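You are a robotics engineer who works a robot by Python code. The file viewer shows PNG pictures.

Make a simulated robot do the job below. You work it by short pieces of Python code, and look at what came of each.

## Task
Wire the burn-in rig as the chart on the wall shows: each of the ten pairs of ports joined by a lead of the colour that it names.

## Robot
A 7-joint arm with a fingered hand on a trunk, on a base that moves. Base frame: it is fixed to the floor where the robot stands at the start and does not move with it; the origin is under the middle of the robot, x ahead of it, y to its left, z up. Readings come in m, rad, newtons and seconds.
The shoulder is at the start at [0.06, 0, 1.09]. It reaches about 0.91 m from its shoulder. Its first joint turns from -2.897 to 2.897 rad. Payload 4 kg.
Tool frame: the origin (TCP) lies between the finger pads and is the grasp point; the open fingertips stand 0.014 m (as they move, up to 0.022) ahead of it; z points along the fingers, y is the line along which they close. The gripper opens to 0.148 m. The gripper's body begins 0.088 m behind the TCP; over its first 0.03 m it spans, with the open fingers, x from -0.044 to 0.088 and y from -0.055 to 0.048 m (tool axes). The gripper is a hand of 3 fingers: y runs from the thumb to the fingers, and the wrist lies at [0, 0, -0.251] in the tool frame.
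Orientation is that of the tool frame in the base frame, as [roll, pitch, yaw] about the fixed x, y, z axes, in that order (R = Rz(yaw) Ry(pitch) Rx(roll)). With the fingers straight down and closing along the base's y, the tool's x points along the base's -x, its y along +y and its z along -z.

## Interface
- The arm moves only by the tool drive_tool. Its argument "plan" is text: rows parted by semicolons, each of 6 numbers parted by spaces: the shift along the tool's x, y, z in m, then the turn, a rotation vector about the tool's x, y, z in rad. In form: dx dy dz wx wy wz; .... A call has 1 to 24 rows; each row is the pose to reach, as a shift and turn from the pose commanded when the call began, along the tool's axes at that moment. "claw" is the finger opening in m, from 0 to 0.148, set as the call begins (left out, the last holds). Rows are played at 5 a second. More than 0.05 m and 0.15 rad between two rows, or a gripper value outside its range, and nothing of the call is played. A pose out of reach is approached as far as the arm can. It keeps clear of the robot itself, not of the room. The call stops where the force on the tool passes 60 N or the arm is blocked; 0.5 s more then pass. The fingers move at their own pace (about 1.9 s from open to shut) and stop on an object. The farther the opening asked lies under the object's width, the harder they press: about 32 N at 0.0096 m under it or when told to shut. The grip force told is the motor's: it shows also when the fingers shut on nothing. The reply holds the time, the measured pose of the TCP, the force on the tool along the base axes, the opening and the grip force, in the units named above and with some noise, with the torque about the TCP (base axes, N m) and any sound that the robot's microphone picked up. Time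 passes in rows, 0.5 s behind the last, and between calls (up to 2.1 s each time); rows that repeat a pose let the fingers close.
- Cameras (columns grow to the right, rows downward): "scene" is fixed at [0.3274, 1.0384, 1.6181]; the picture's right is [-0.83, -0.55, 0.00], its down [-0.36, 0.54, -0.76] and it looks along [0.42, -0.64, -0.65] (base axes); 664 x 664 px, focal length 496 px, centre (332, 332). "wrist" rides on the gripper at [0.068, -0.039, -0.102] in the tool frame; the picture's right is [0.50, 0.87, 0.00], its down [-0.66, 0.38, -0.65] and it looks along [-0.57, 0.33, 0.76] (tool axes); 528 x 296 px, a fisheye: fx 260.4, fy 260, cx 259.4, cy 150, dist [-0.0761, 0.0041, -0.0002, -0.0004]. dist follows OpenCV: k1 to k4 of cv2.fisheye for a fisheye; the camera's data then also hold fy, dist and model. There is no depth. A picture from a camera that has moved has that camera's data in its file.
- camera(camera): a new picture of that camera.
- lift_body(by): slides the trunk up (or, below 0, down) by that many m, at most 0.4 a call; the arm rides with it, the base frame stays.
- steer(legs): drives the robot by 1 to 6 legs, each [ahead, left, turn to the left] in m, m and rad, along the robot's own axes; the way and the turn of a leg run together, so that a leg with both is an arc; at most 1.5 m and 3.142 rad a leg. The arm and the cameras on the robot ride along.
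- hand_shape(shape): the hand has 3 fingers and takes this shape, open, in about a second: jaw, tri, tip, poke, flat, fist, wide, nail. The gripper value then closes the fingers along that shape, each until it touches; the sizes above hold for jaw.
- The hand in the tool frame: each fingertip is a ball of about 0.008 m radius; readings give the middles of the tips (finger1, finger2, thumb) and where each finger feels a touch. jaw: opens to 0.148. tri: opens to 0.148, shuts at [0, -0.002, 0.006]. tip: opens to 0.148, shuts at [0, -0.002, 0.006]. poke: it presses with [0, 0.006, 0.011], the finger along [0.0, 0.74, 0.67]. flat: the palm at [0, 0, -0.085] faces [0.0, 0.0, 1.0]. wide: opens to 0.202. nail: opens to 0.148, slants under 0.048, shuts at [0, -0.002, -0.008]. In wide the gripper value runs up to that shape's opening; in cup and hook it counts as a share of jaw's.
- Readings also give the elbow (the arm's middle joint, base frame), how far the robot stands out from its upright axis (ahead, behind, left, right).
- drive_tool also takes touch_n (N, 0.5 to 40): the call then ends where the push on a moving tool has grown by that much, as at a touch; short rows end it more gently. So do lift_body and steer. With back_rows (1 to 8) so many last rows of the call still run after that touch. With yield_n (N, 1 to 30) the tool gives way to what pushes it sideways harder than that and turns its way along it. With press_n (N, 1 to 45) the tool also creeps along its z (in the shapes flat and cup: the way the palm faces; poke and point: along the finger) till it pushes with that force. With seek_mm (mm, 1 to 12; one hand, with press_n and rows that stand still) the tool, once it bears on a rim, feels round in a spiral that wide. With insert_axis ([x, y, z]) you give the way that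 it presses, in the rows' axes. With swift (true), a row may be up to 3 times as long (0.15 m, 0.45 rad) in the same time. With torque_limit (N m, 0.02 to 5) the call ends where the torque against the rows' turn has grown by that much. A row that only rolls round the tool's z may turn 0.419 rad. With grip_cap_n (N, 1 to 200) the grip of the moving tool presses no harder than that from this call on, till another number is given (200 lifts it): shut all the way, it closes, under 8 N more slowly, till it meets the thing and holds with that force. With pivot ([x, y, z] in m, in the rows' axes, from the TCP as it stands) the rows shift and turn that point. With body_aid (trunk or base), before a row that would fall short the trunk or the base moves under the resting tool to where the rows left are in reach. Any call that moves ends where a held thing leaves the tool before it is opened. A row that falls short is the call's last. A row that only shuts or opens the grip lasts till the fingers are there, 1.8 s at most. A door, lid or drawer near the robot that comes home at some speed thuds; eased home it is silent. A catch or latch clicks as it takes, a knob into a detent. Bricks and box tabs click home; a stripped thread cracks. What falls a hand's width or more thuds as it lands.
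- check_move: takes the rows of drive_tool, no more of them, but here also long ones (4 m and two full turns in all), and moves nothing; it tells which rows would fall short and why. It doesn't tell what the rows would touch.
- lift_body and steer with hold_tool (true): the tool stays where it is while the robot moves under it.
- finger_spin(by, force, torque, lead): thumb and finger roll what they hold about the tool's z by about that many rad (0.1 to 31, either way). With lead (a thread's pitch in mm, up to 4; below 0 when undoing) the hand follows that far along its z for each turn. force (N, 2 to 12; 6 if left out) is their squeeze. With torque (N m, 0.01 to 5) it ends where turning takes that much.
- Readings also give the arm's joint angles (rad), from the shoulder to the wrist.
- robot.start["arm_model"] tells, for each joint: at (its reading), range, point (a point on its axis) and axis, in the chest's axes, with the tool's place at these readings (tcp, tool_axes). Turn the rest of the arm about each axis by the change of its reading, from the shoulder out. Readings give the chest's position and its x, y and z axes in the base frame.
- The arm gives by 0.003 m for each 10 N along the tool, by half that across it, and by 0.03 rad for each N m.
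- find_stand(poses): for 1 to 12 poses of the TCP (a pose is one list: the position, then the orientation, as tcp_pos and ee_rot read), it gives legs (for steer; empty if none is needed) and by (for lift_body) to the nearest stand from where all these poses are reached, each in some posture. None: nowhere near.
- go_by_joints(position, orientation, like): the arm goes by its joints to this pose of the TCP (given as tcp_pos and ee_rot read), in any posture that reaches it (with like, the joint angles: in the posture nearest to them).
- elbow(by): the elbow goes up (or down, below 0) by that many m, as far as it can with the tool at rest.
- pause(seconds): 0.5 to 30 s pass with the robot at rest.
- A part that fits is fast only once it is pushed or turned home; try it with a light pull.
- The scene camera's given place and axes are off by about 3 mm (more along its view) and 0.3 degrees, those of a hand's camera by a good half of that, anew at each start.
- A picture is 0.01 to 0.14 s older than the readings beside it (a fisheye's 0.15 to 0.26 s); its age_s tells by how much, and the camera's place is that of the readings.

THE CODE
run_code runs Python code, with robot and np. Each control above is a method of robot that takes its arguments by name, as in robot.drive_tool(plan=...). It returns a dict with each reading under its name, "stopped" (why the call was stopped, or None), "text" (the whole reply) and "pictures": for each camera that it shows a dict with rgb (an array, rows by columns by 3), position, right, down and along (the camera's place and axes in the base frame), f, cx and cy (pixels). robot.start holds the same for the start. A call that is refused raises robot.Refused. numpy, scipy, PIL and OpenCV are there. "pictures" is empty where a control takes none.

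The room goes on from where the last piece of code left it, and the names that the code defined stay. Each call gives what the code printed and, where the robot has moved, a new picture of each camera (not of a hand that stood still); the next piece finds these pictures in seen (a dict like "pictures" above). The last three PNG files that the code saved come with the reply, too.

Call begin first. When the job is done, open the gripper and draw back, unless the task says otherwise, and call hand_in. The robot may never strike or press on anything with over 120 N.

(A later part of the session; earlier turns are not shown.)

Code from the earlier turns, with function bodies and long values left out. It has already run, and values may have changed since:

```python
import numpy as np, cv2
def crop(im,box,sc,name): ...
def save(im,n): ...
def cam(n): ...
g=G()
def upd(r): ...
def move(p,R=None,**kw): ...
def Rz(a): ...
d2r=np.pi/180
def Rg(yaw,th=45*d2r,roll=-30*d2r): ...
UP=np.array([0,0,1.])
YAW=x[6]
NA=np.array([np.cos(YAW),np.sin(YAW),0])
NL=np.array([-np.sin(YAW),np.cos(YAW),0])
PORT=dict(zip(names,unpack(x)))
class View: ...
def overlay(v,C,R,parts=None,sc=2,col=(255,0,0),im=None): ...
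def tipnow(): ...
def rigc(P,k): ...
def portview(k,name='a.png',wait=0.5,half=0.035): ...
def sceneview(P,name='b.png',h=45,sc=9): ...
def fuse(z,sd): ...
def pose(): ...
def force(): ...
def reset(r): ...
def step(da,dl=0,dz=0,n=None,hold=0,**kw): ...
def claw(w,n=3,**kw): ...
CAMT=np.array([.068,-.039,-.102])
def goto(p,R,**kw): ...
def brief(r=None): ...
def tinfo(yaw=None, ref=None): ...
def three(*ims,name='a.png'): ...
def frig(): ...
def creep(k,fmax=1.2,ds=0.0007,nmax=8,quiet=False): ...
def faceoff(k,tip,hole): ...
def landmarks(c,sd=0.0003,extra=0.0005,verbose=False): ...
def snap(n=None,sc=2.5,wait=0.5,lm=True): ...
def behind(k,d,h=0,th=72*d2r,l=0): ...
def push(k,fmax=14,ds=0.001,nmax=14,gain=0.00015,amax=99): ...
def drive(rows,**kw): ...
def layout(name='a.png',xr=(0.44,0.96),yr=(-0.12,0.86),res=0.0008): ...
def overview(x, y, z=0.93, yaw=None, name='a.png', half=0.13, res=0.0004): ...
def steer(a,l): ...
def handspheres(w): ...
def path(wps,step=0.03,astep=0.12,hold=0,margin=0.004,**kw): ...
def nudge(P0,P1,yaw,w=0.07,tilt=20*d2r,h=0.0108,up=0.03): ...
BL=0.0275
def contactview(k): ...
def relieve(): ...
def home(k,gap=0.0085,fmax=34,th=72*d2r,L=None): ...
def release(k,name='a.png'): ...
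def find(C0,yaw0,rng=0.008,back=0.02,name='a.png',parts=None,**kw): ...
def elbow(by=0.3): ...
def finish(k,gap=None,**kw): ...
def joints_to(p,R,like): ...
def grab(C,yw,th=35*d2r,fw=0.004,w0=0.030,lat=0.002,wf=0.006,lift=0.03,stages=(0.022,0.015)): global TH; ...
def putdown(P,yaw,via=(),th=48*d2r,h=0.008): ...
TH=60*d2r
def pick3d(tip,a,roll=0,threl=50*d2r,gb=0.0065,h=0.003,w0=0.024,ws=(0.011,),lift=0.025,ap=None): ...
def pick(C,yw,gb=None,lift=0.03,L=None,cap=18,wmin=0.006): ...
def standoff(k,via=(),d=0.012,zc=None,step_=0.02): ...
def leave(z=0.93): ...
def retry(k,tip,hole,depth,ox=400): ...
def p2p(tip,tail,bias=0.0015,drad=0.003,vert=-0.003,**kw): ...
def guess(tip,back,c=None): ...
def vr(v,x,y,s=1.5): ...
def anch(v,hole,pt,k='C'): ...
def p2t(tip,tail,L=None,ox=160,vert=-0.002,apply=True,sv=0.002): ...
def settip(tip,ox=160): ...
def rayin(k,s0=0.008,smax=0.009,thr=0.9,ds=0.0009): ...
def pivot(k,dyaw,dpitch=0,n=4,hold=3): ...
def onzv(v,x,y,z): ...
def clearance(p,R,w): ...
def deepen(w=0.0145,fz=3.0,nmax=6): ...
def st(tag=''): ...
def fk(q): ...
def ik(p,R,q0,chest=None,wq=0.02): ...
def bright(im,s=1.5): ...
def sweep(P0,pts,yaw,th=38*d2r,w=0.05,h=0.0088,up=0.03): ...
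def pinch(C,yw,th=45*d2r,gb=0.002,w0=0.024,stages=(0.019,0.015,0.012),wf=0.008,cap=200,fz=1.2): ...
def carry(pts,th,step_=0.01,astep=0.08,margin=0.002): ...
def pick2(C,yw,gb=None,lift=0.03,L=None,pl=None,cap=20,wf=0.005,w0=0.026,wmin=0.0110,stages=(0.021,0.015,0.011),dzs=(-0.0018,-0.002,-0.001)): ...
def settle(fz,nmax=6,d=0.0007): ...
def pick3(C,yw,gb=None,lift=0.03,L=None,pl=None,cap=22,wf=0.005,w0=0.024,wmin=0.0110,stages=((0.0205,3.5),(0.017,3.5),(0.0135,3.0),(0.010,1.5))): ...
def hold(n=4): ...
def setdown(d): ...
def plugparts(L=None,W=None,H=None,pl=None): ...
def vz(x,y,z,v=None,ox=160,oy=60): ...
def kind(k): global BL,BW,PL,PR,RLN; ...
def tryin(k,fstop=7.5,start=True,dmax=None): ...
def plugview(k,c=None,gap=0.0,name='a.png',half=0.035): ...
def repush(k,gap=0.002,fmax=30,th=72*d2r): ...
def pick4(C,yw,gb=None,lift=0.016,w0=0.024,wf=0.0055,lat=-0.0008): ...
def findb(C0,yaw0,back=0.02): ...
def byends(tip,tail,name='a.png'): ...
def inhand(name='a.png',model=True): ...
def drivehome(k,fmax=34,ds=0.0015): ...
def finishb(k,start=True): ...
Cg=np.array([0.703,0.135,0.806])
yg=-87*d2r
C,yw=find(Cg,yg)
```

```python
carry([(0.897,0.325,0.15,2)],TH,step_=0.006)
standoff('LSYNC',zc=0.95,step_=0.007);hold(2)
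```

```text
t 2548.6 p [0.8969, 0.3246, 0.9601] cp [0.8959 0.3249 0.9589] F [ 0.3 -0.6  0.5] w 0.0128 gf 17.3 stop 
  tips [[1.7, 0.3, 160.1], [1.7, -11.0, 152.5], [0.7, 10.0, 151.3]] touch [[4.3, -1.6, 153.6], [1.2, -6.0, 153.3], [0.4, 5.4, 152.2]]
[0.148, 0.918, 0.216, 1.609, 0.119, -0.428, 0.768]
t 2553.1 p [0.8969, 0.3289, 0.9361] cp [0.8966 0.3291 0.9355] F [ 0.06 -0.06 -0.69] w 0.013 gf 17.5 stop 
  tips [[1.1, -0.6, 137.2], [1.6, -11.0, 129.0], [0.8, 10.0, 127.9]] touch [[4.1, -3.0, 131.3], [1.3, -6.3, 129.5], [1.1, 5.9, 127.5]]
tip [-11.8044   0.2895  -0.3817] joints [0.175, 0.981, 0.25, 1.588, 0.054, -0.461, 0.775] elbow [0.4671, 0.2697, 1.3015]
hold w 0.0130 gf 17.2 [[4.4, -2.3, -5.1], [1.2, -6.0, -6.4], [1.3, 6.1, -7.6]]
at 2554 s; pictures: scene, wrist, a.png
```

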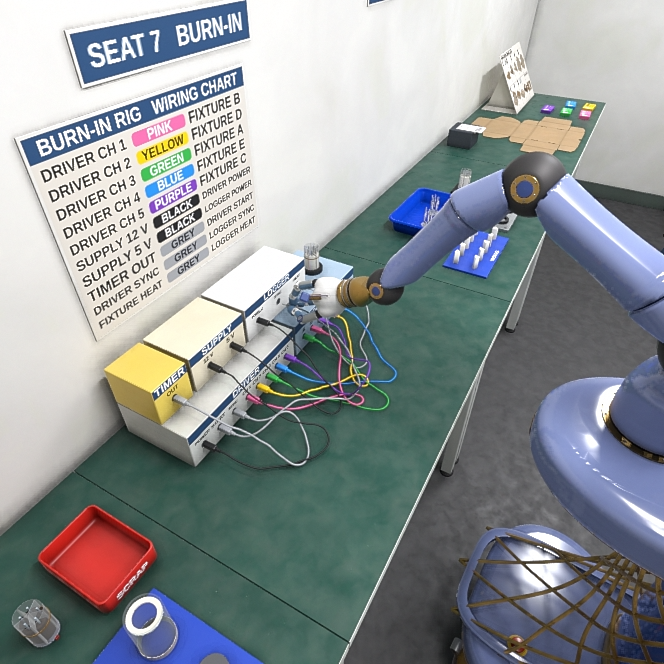

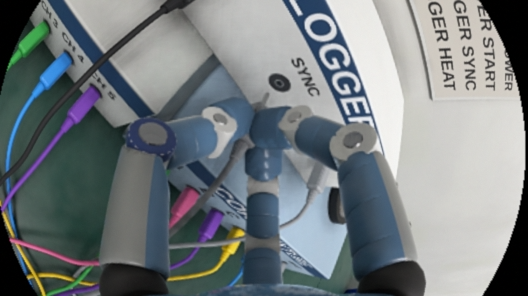

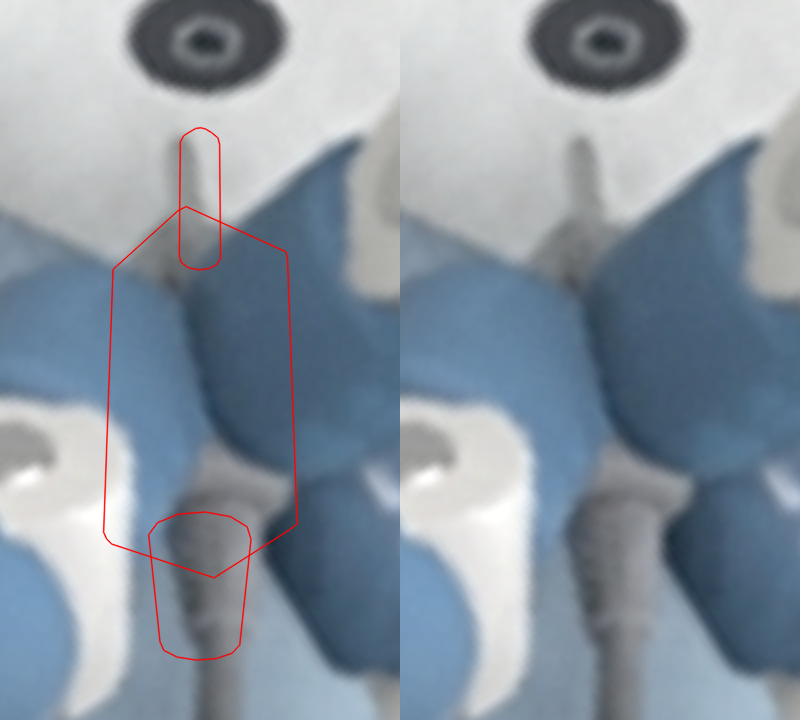

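```python
p2p((182,134),(220,632),vert=-0.003)
if finish('LSYNC',fstop=6.0): leave(z=1.0)
```

```text
res [ 0.74 -0.93 -0.33 -1.37] tip moved [ 1.3  0.2 -2.5] pitch -3.5 yaw 1.6
-2.1 [-0.1 -0.2 -0.2] ; -1.1 [-0.2  0.2 -0.2] ; 0.1 [ 0.  -0.1 -0.3] ; 1.0 [-0.1 -0.1 -0.2] ; 1.9 [-0.1  0.  -0.2] ; 2.8 [-0.1 -0.  -0.2] ; 3.6 [-0.4  0.9  0.1] ; 3.9 [-1.7  0.6  0.2] ; 4.7 [-2.4 -0.5  0.6] ; 5.8 [-2.  -0.7  1.2] ; 6.0 [-4.1 -0.6  0.8] ; 6.9 [-4.4  0.6  0.9] ; 8.6 [-2.6  0.4  0.2] ; 9.2 [-3.5  0.3  0.5] ; 
tip [10.5211 -0.1213  0.9415]
in 9.231222333027034
F [-0.2 -0.1  0.4] w 0.0051  tips [[8.7, -0.0, 133.7], [4.1, -8.9, 119.1], [4.0, 8.3, 119.5]] touch [[8.9, -1.2, 129.2], [6.0, -5.2, 120.4], [4.3, 4.2, 121.2]]
0.5 [-3.  0.  2.] ; 1.1 [-5.  0.  2.] ; 1.4 [-9.  0.  2.] ; 2.3 [-10.   0.   2.] ; 2.7 [-13.   0.   3.] ; 2.7 [-18.   0.   2.] ; 3.7 [-19.   0.   2.] ; 4.2 [-22.  -0.   3.] ; 5.0 [-24.  -1.   3.] ; 6.6 [-23.  -1.   2.] ; 7.8 [-24.   0.   3.] ; 10.6 [-21.   0.   2.] snap; 
SNAP None
j [0.291, 0.737, 0.349, 1.939, 0.037, -0.595, 0.77]
at 2604 s; pictures: scene, wrist, a.png
```

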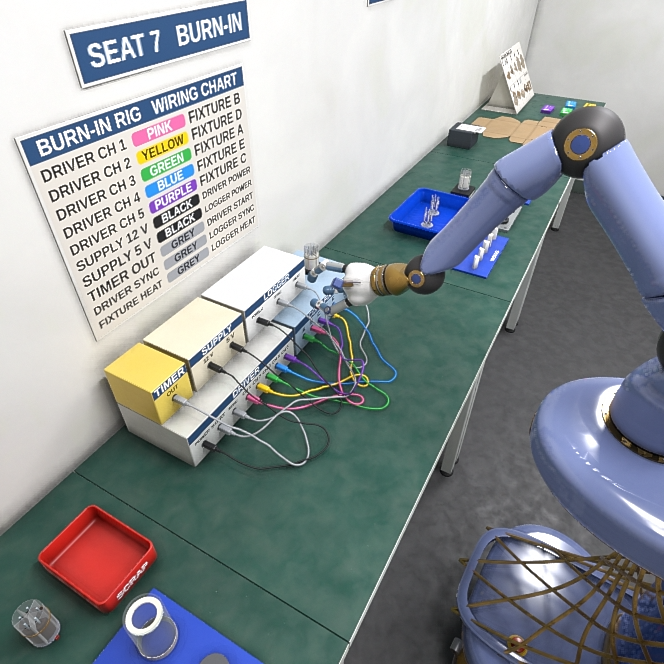

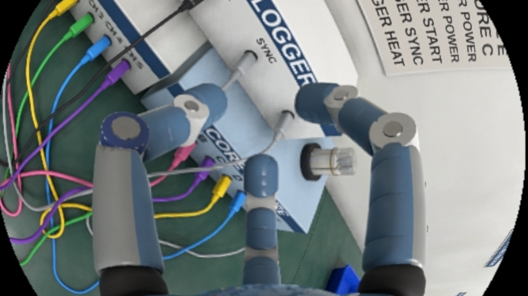

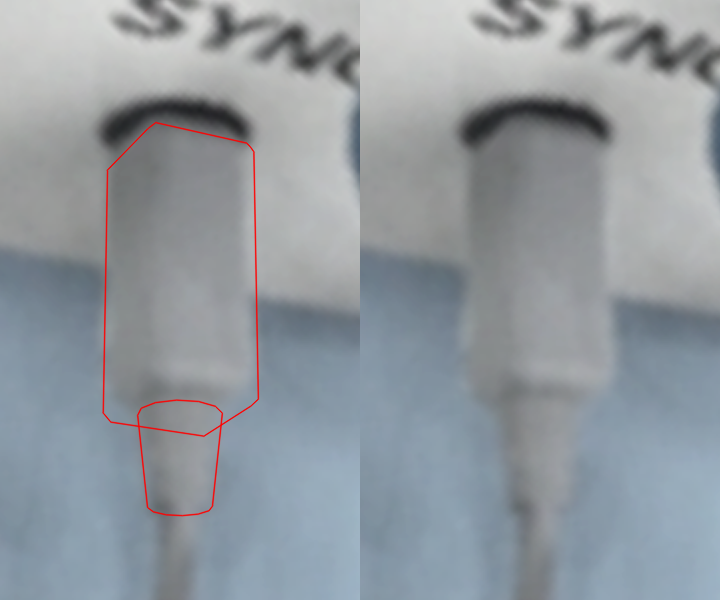

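```python
Ro=Rg(YAW,58*d2r,30*d2r)
def camat(l,a=0.83,z=1.10):
    pc=a*NA+l*NL+z*UP;p=pc-Ro@CAMT;move(p,Ro,claw=0.148);return snap(wait=0.7,lm=False)
p,R=pose();move(p+[-0.04,0,0.03],R)
CS=[]
for l in (0.08,0.17,0.27,0.37): CS.append(camat(l,a=0.80,z=1.10))
steer(0,0.22)
for l in (0.47,0.57): CS.append(camat(l,a=0.80,z=1.10))
tiles=[]
for k,P in PORT.items():
    c=min(CS,key=lambda c:abs((c['position']-P)@NL))
    kind('black' if k in('POWER','V12','V5','LPOWER') else 'grey')
    Cc=P-(BL/2+0.0018)*NA;v=View(c,Cc,0.032,160,up=NA)
    im=cv2.resize(np.clip((v.im/200.)**0.75*255,0,255).astype(np.uint8),None,fx=2,fy=2,interpolation=cv2.INTER_CUBIC)
    o=overlay(v,Cc,Rz(YAW),plugparts()[:1],im=im)[:,95:225].copy();cv2.putText(o,k,(3,312),0,0.55,(255,255,0),2);tiles.append(o)
save(np.vstack([np.hstack(tiles[:10]),np.hstack(tiles[10:])]),'a.png')
S=cam('scene');crop(S['rgb'],(5,55,275,345),3,'b.png')
```

```text
base [0.1095, 0.5238, 0.005] None
at 2619 s; pictures: scene, wrist, a.png, b.png
```

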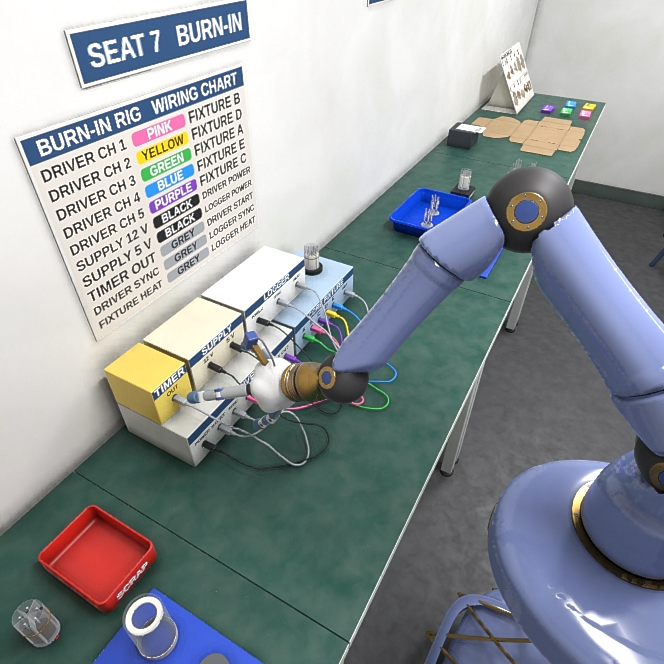

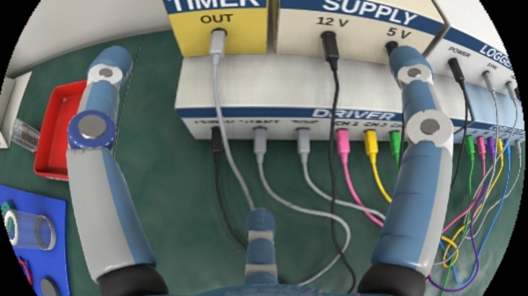

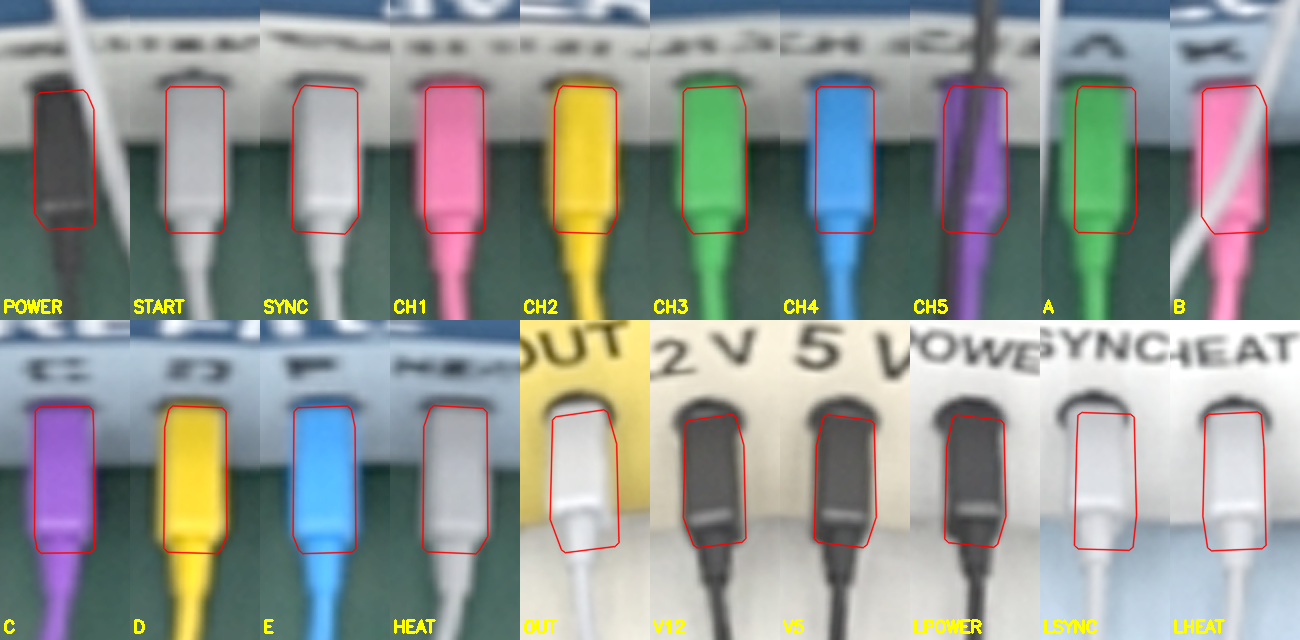

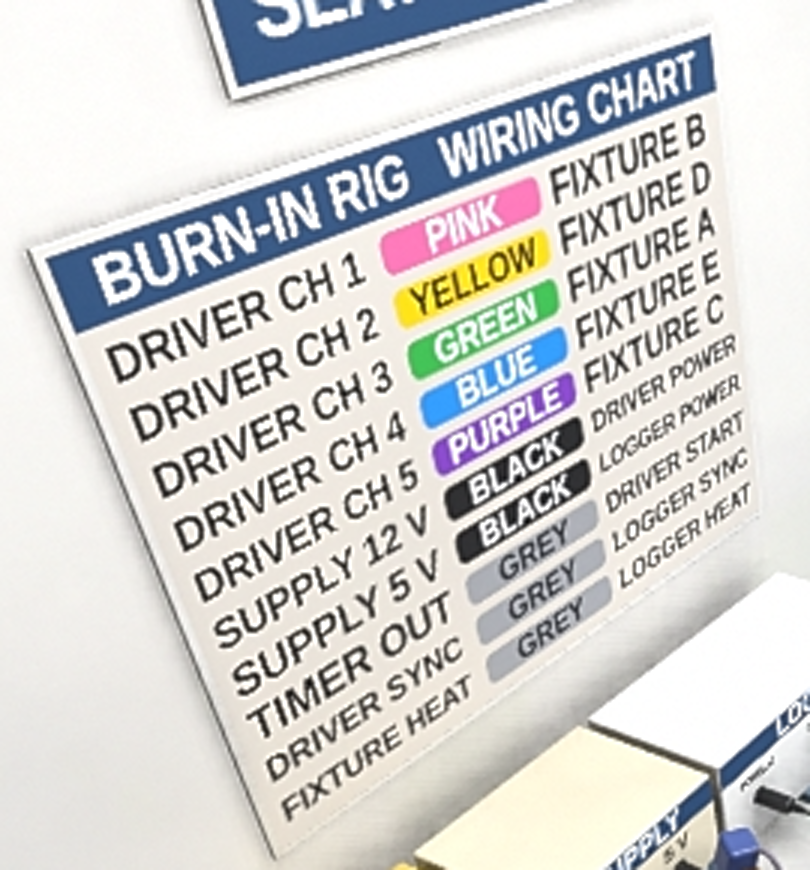

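```python
p,R=pose();move([0.68,p[1]-0.08,1.12],R,claw=0.148)
r=robot.steer(legs=[[-0.30,0,0]]);reset(r);print(r['robot x, y, heading'],r['stopped'],r['tcp_pos'],r['width'])
upd(robot.pause(seconds=3))
fr=[cam('scene')['rgb'].astype(np.float32) for _ in range(4)];S=cam('scene');S['rgb']=np.mean(fr,0).astype(np.uint8)
crop(S['rgb'],(150,235,420,485),4,'a.png')
S0=robot.start['pictures']['scene']['rgb']
d=np.abs(cv2.GaussianBlur(S['rgb'].astype(np.float32),(0,0),1)-cv2.GaussianBlur(S0.astype(np.float32),(0,0),1)).max(2)
save(np.hstack([S0,np.repeat(np.clip(d*4,0,255).astype(np.uint8)[...,None],3,2)]),'b.png')
```

```text
[-0.1972, 0.5226, 0.002] None [0.3713, 0.5466, 1.1222] 0.1463
at 2626 s; pictures: scene, wrist, a.png, b.png
```

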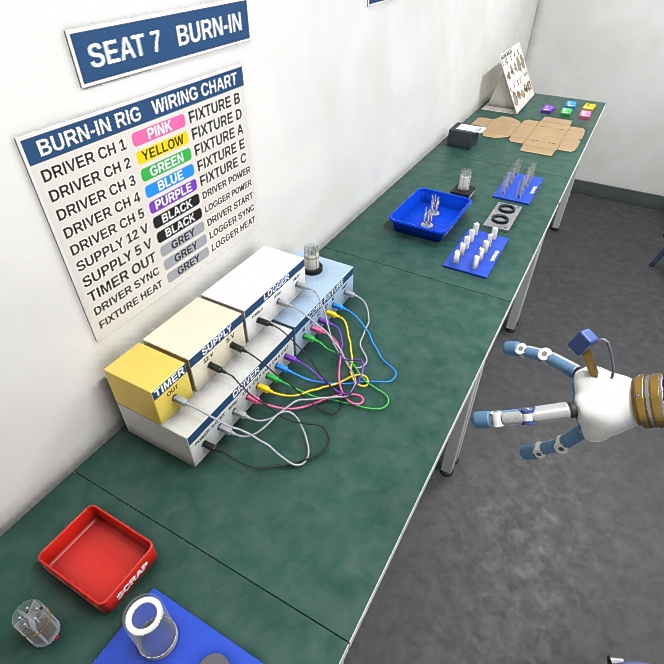

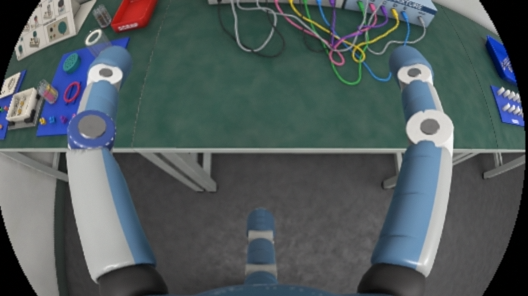

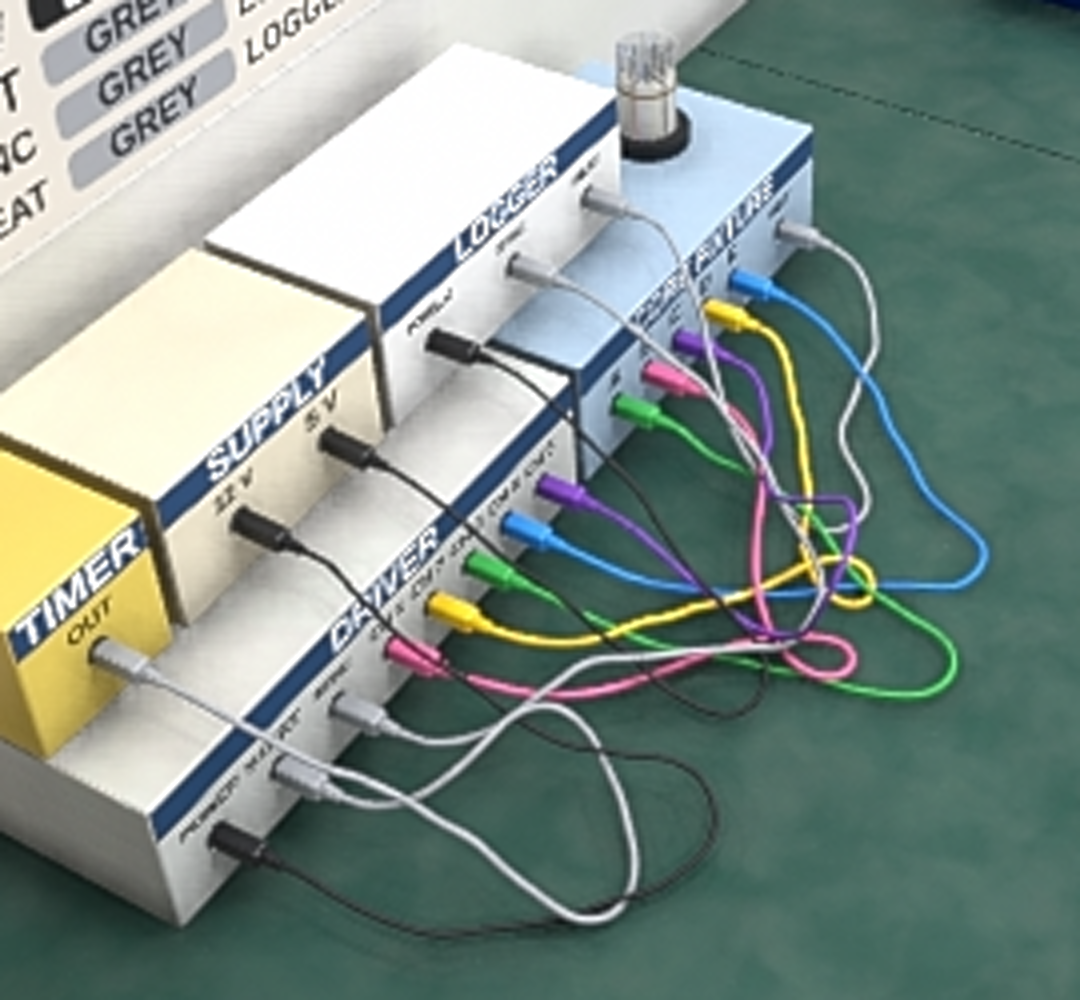

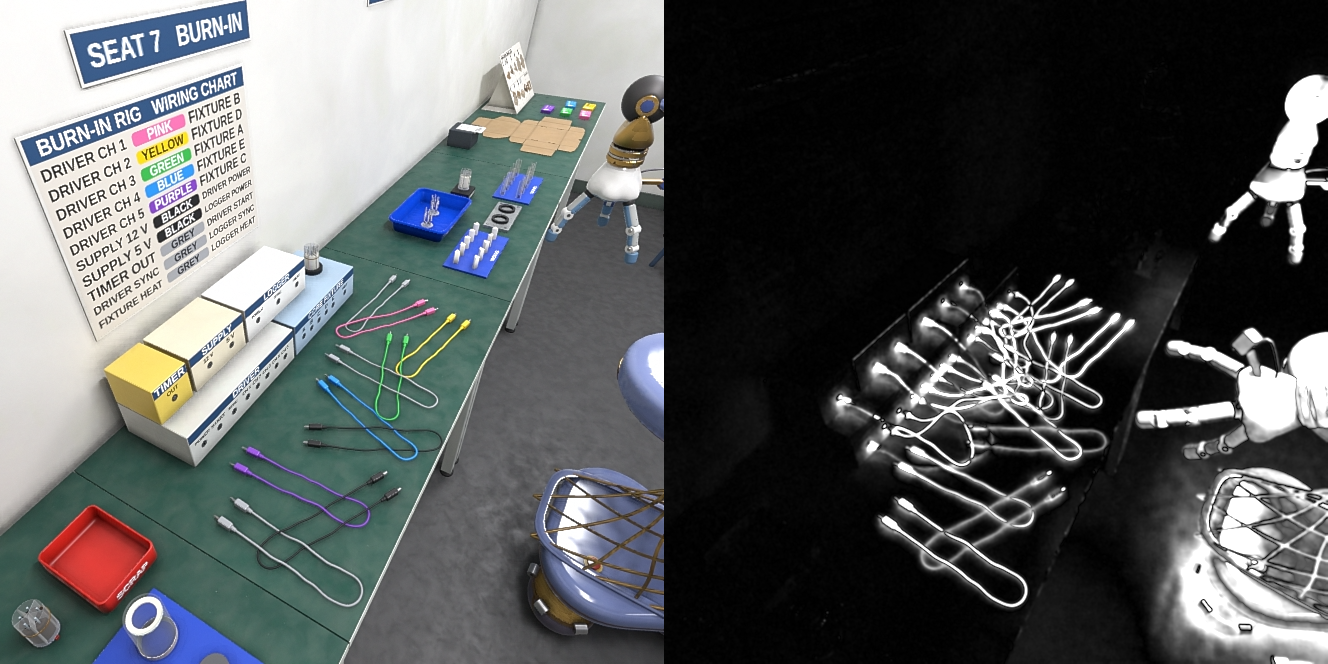

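Request:
hand_in()

```text
Handed in.
```

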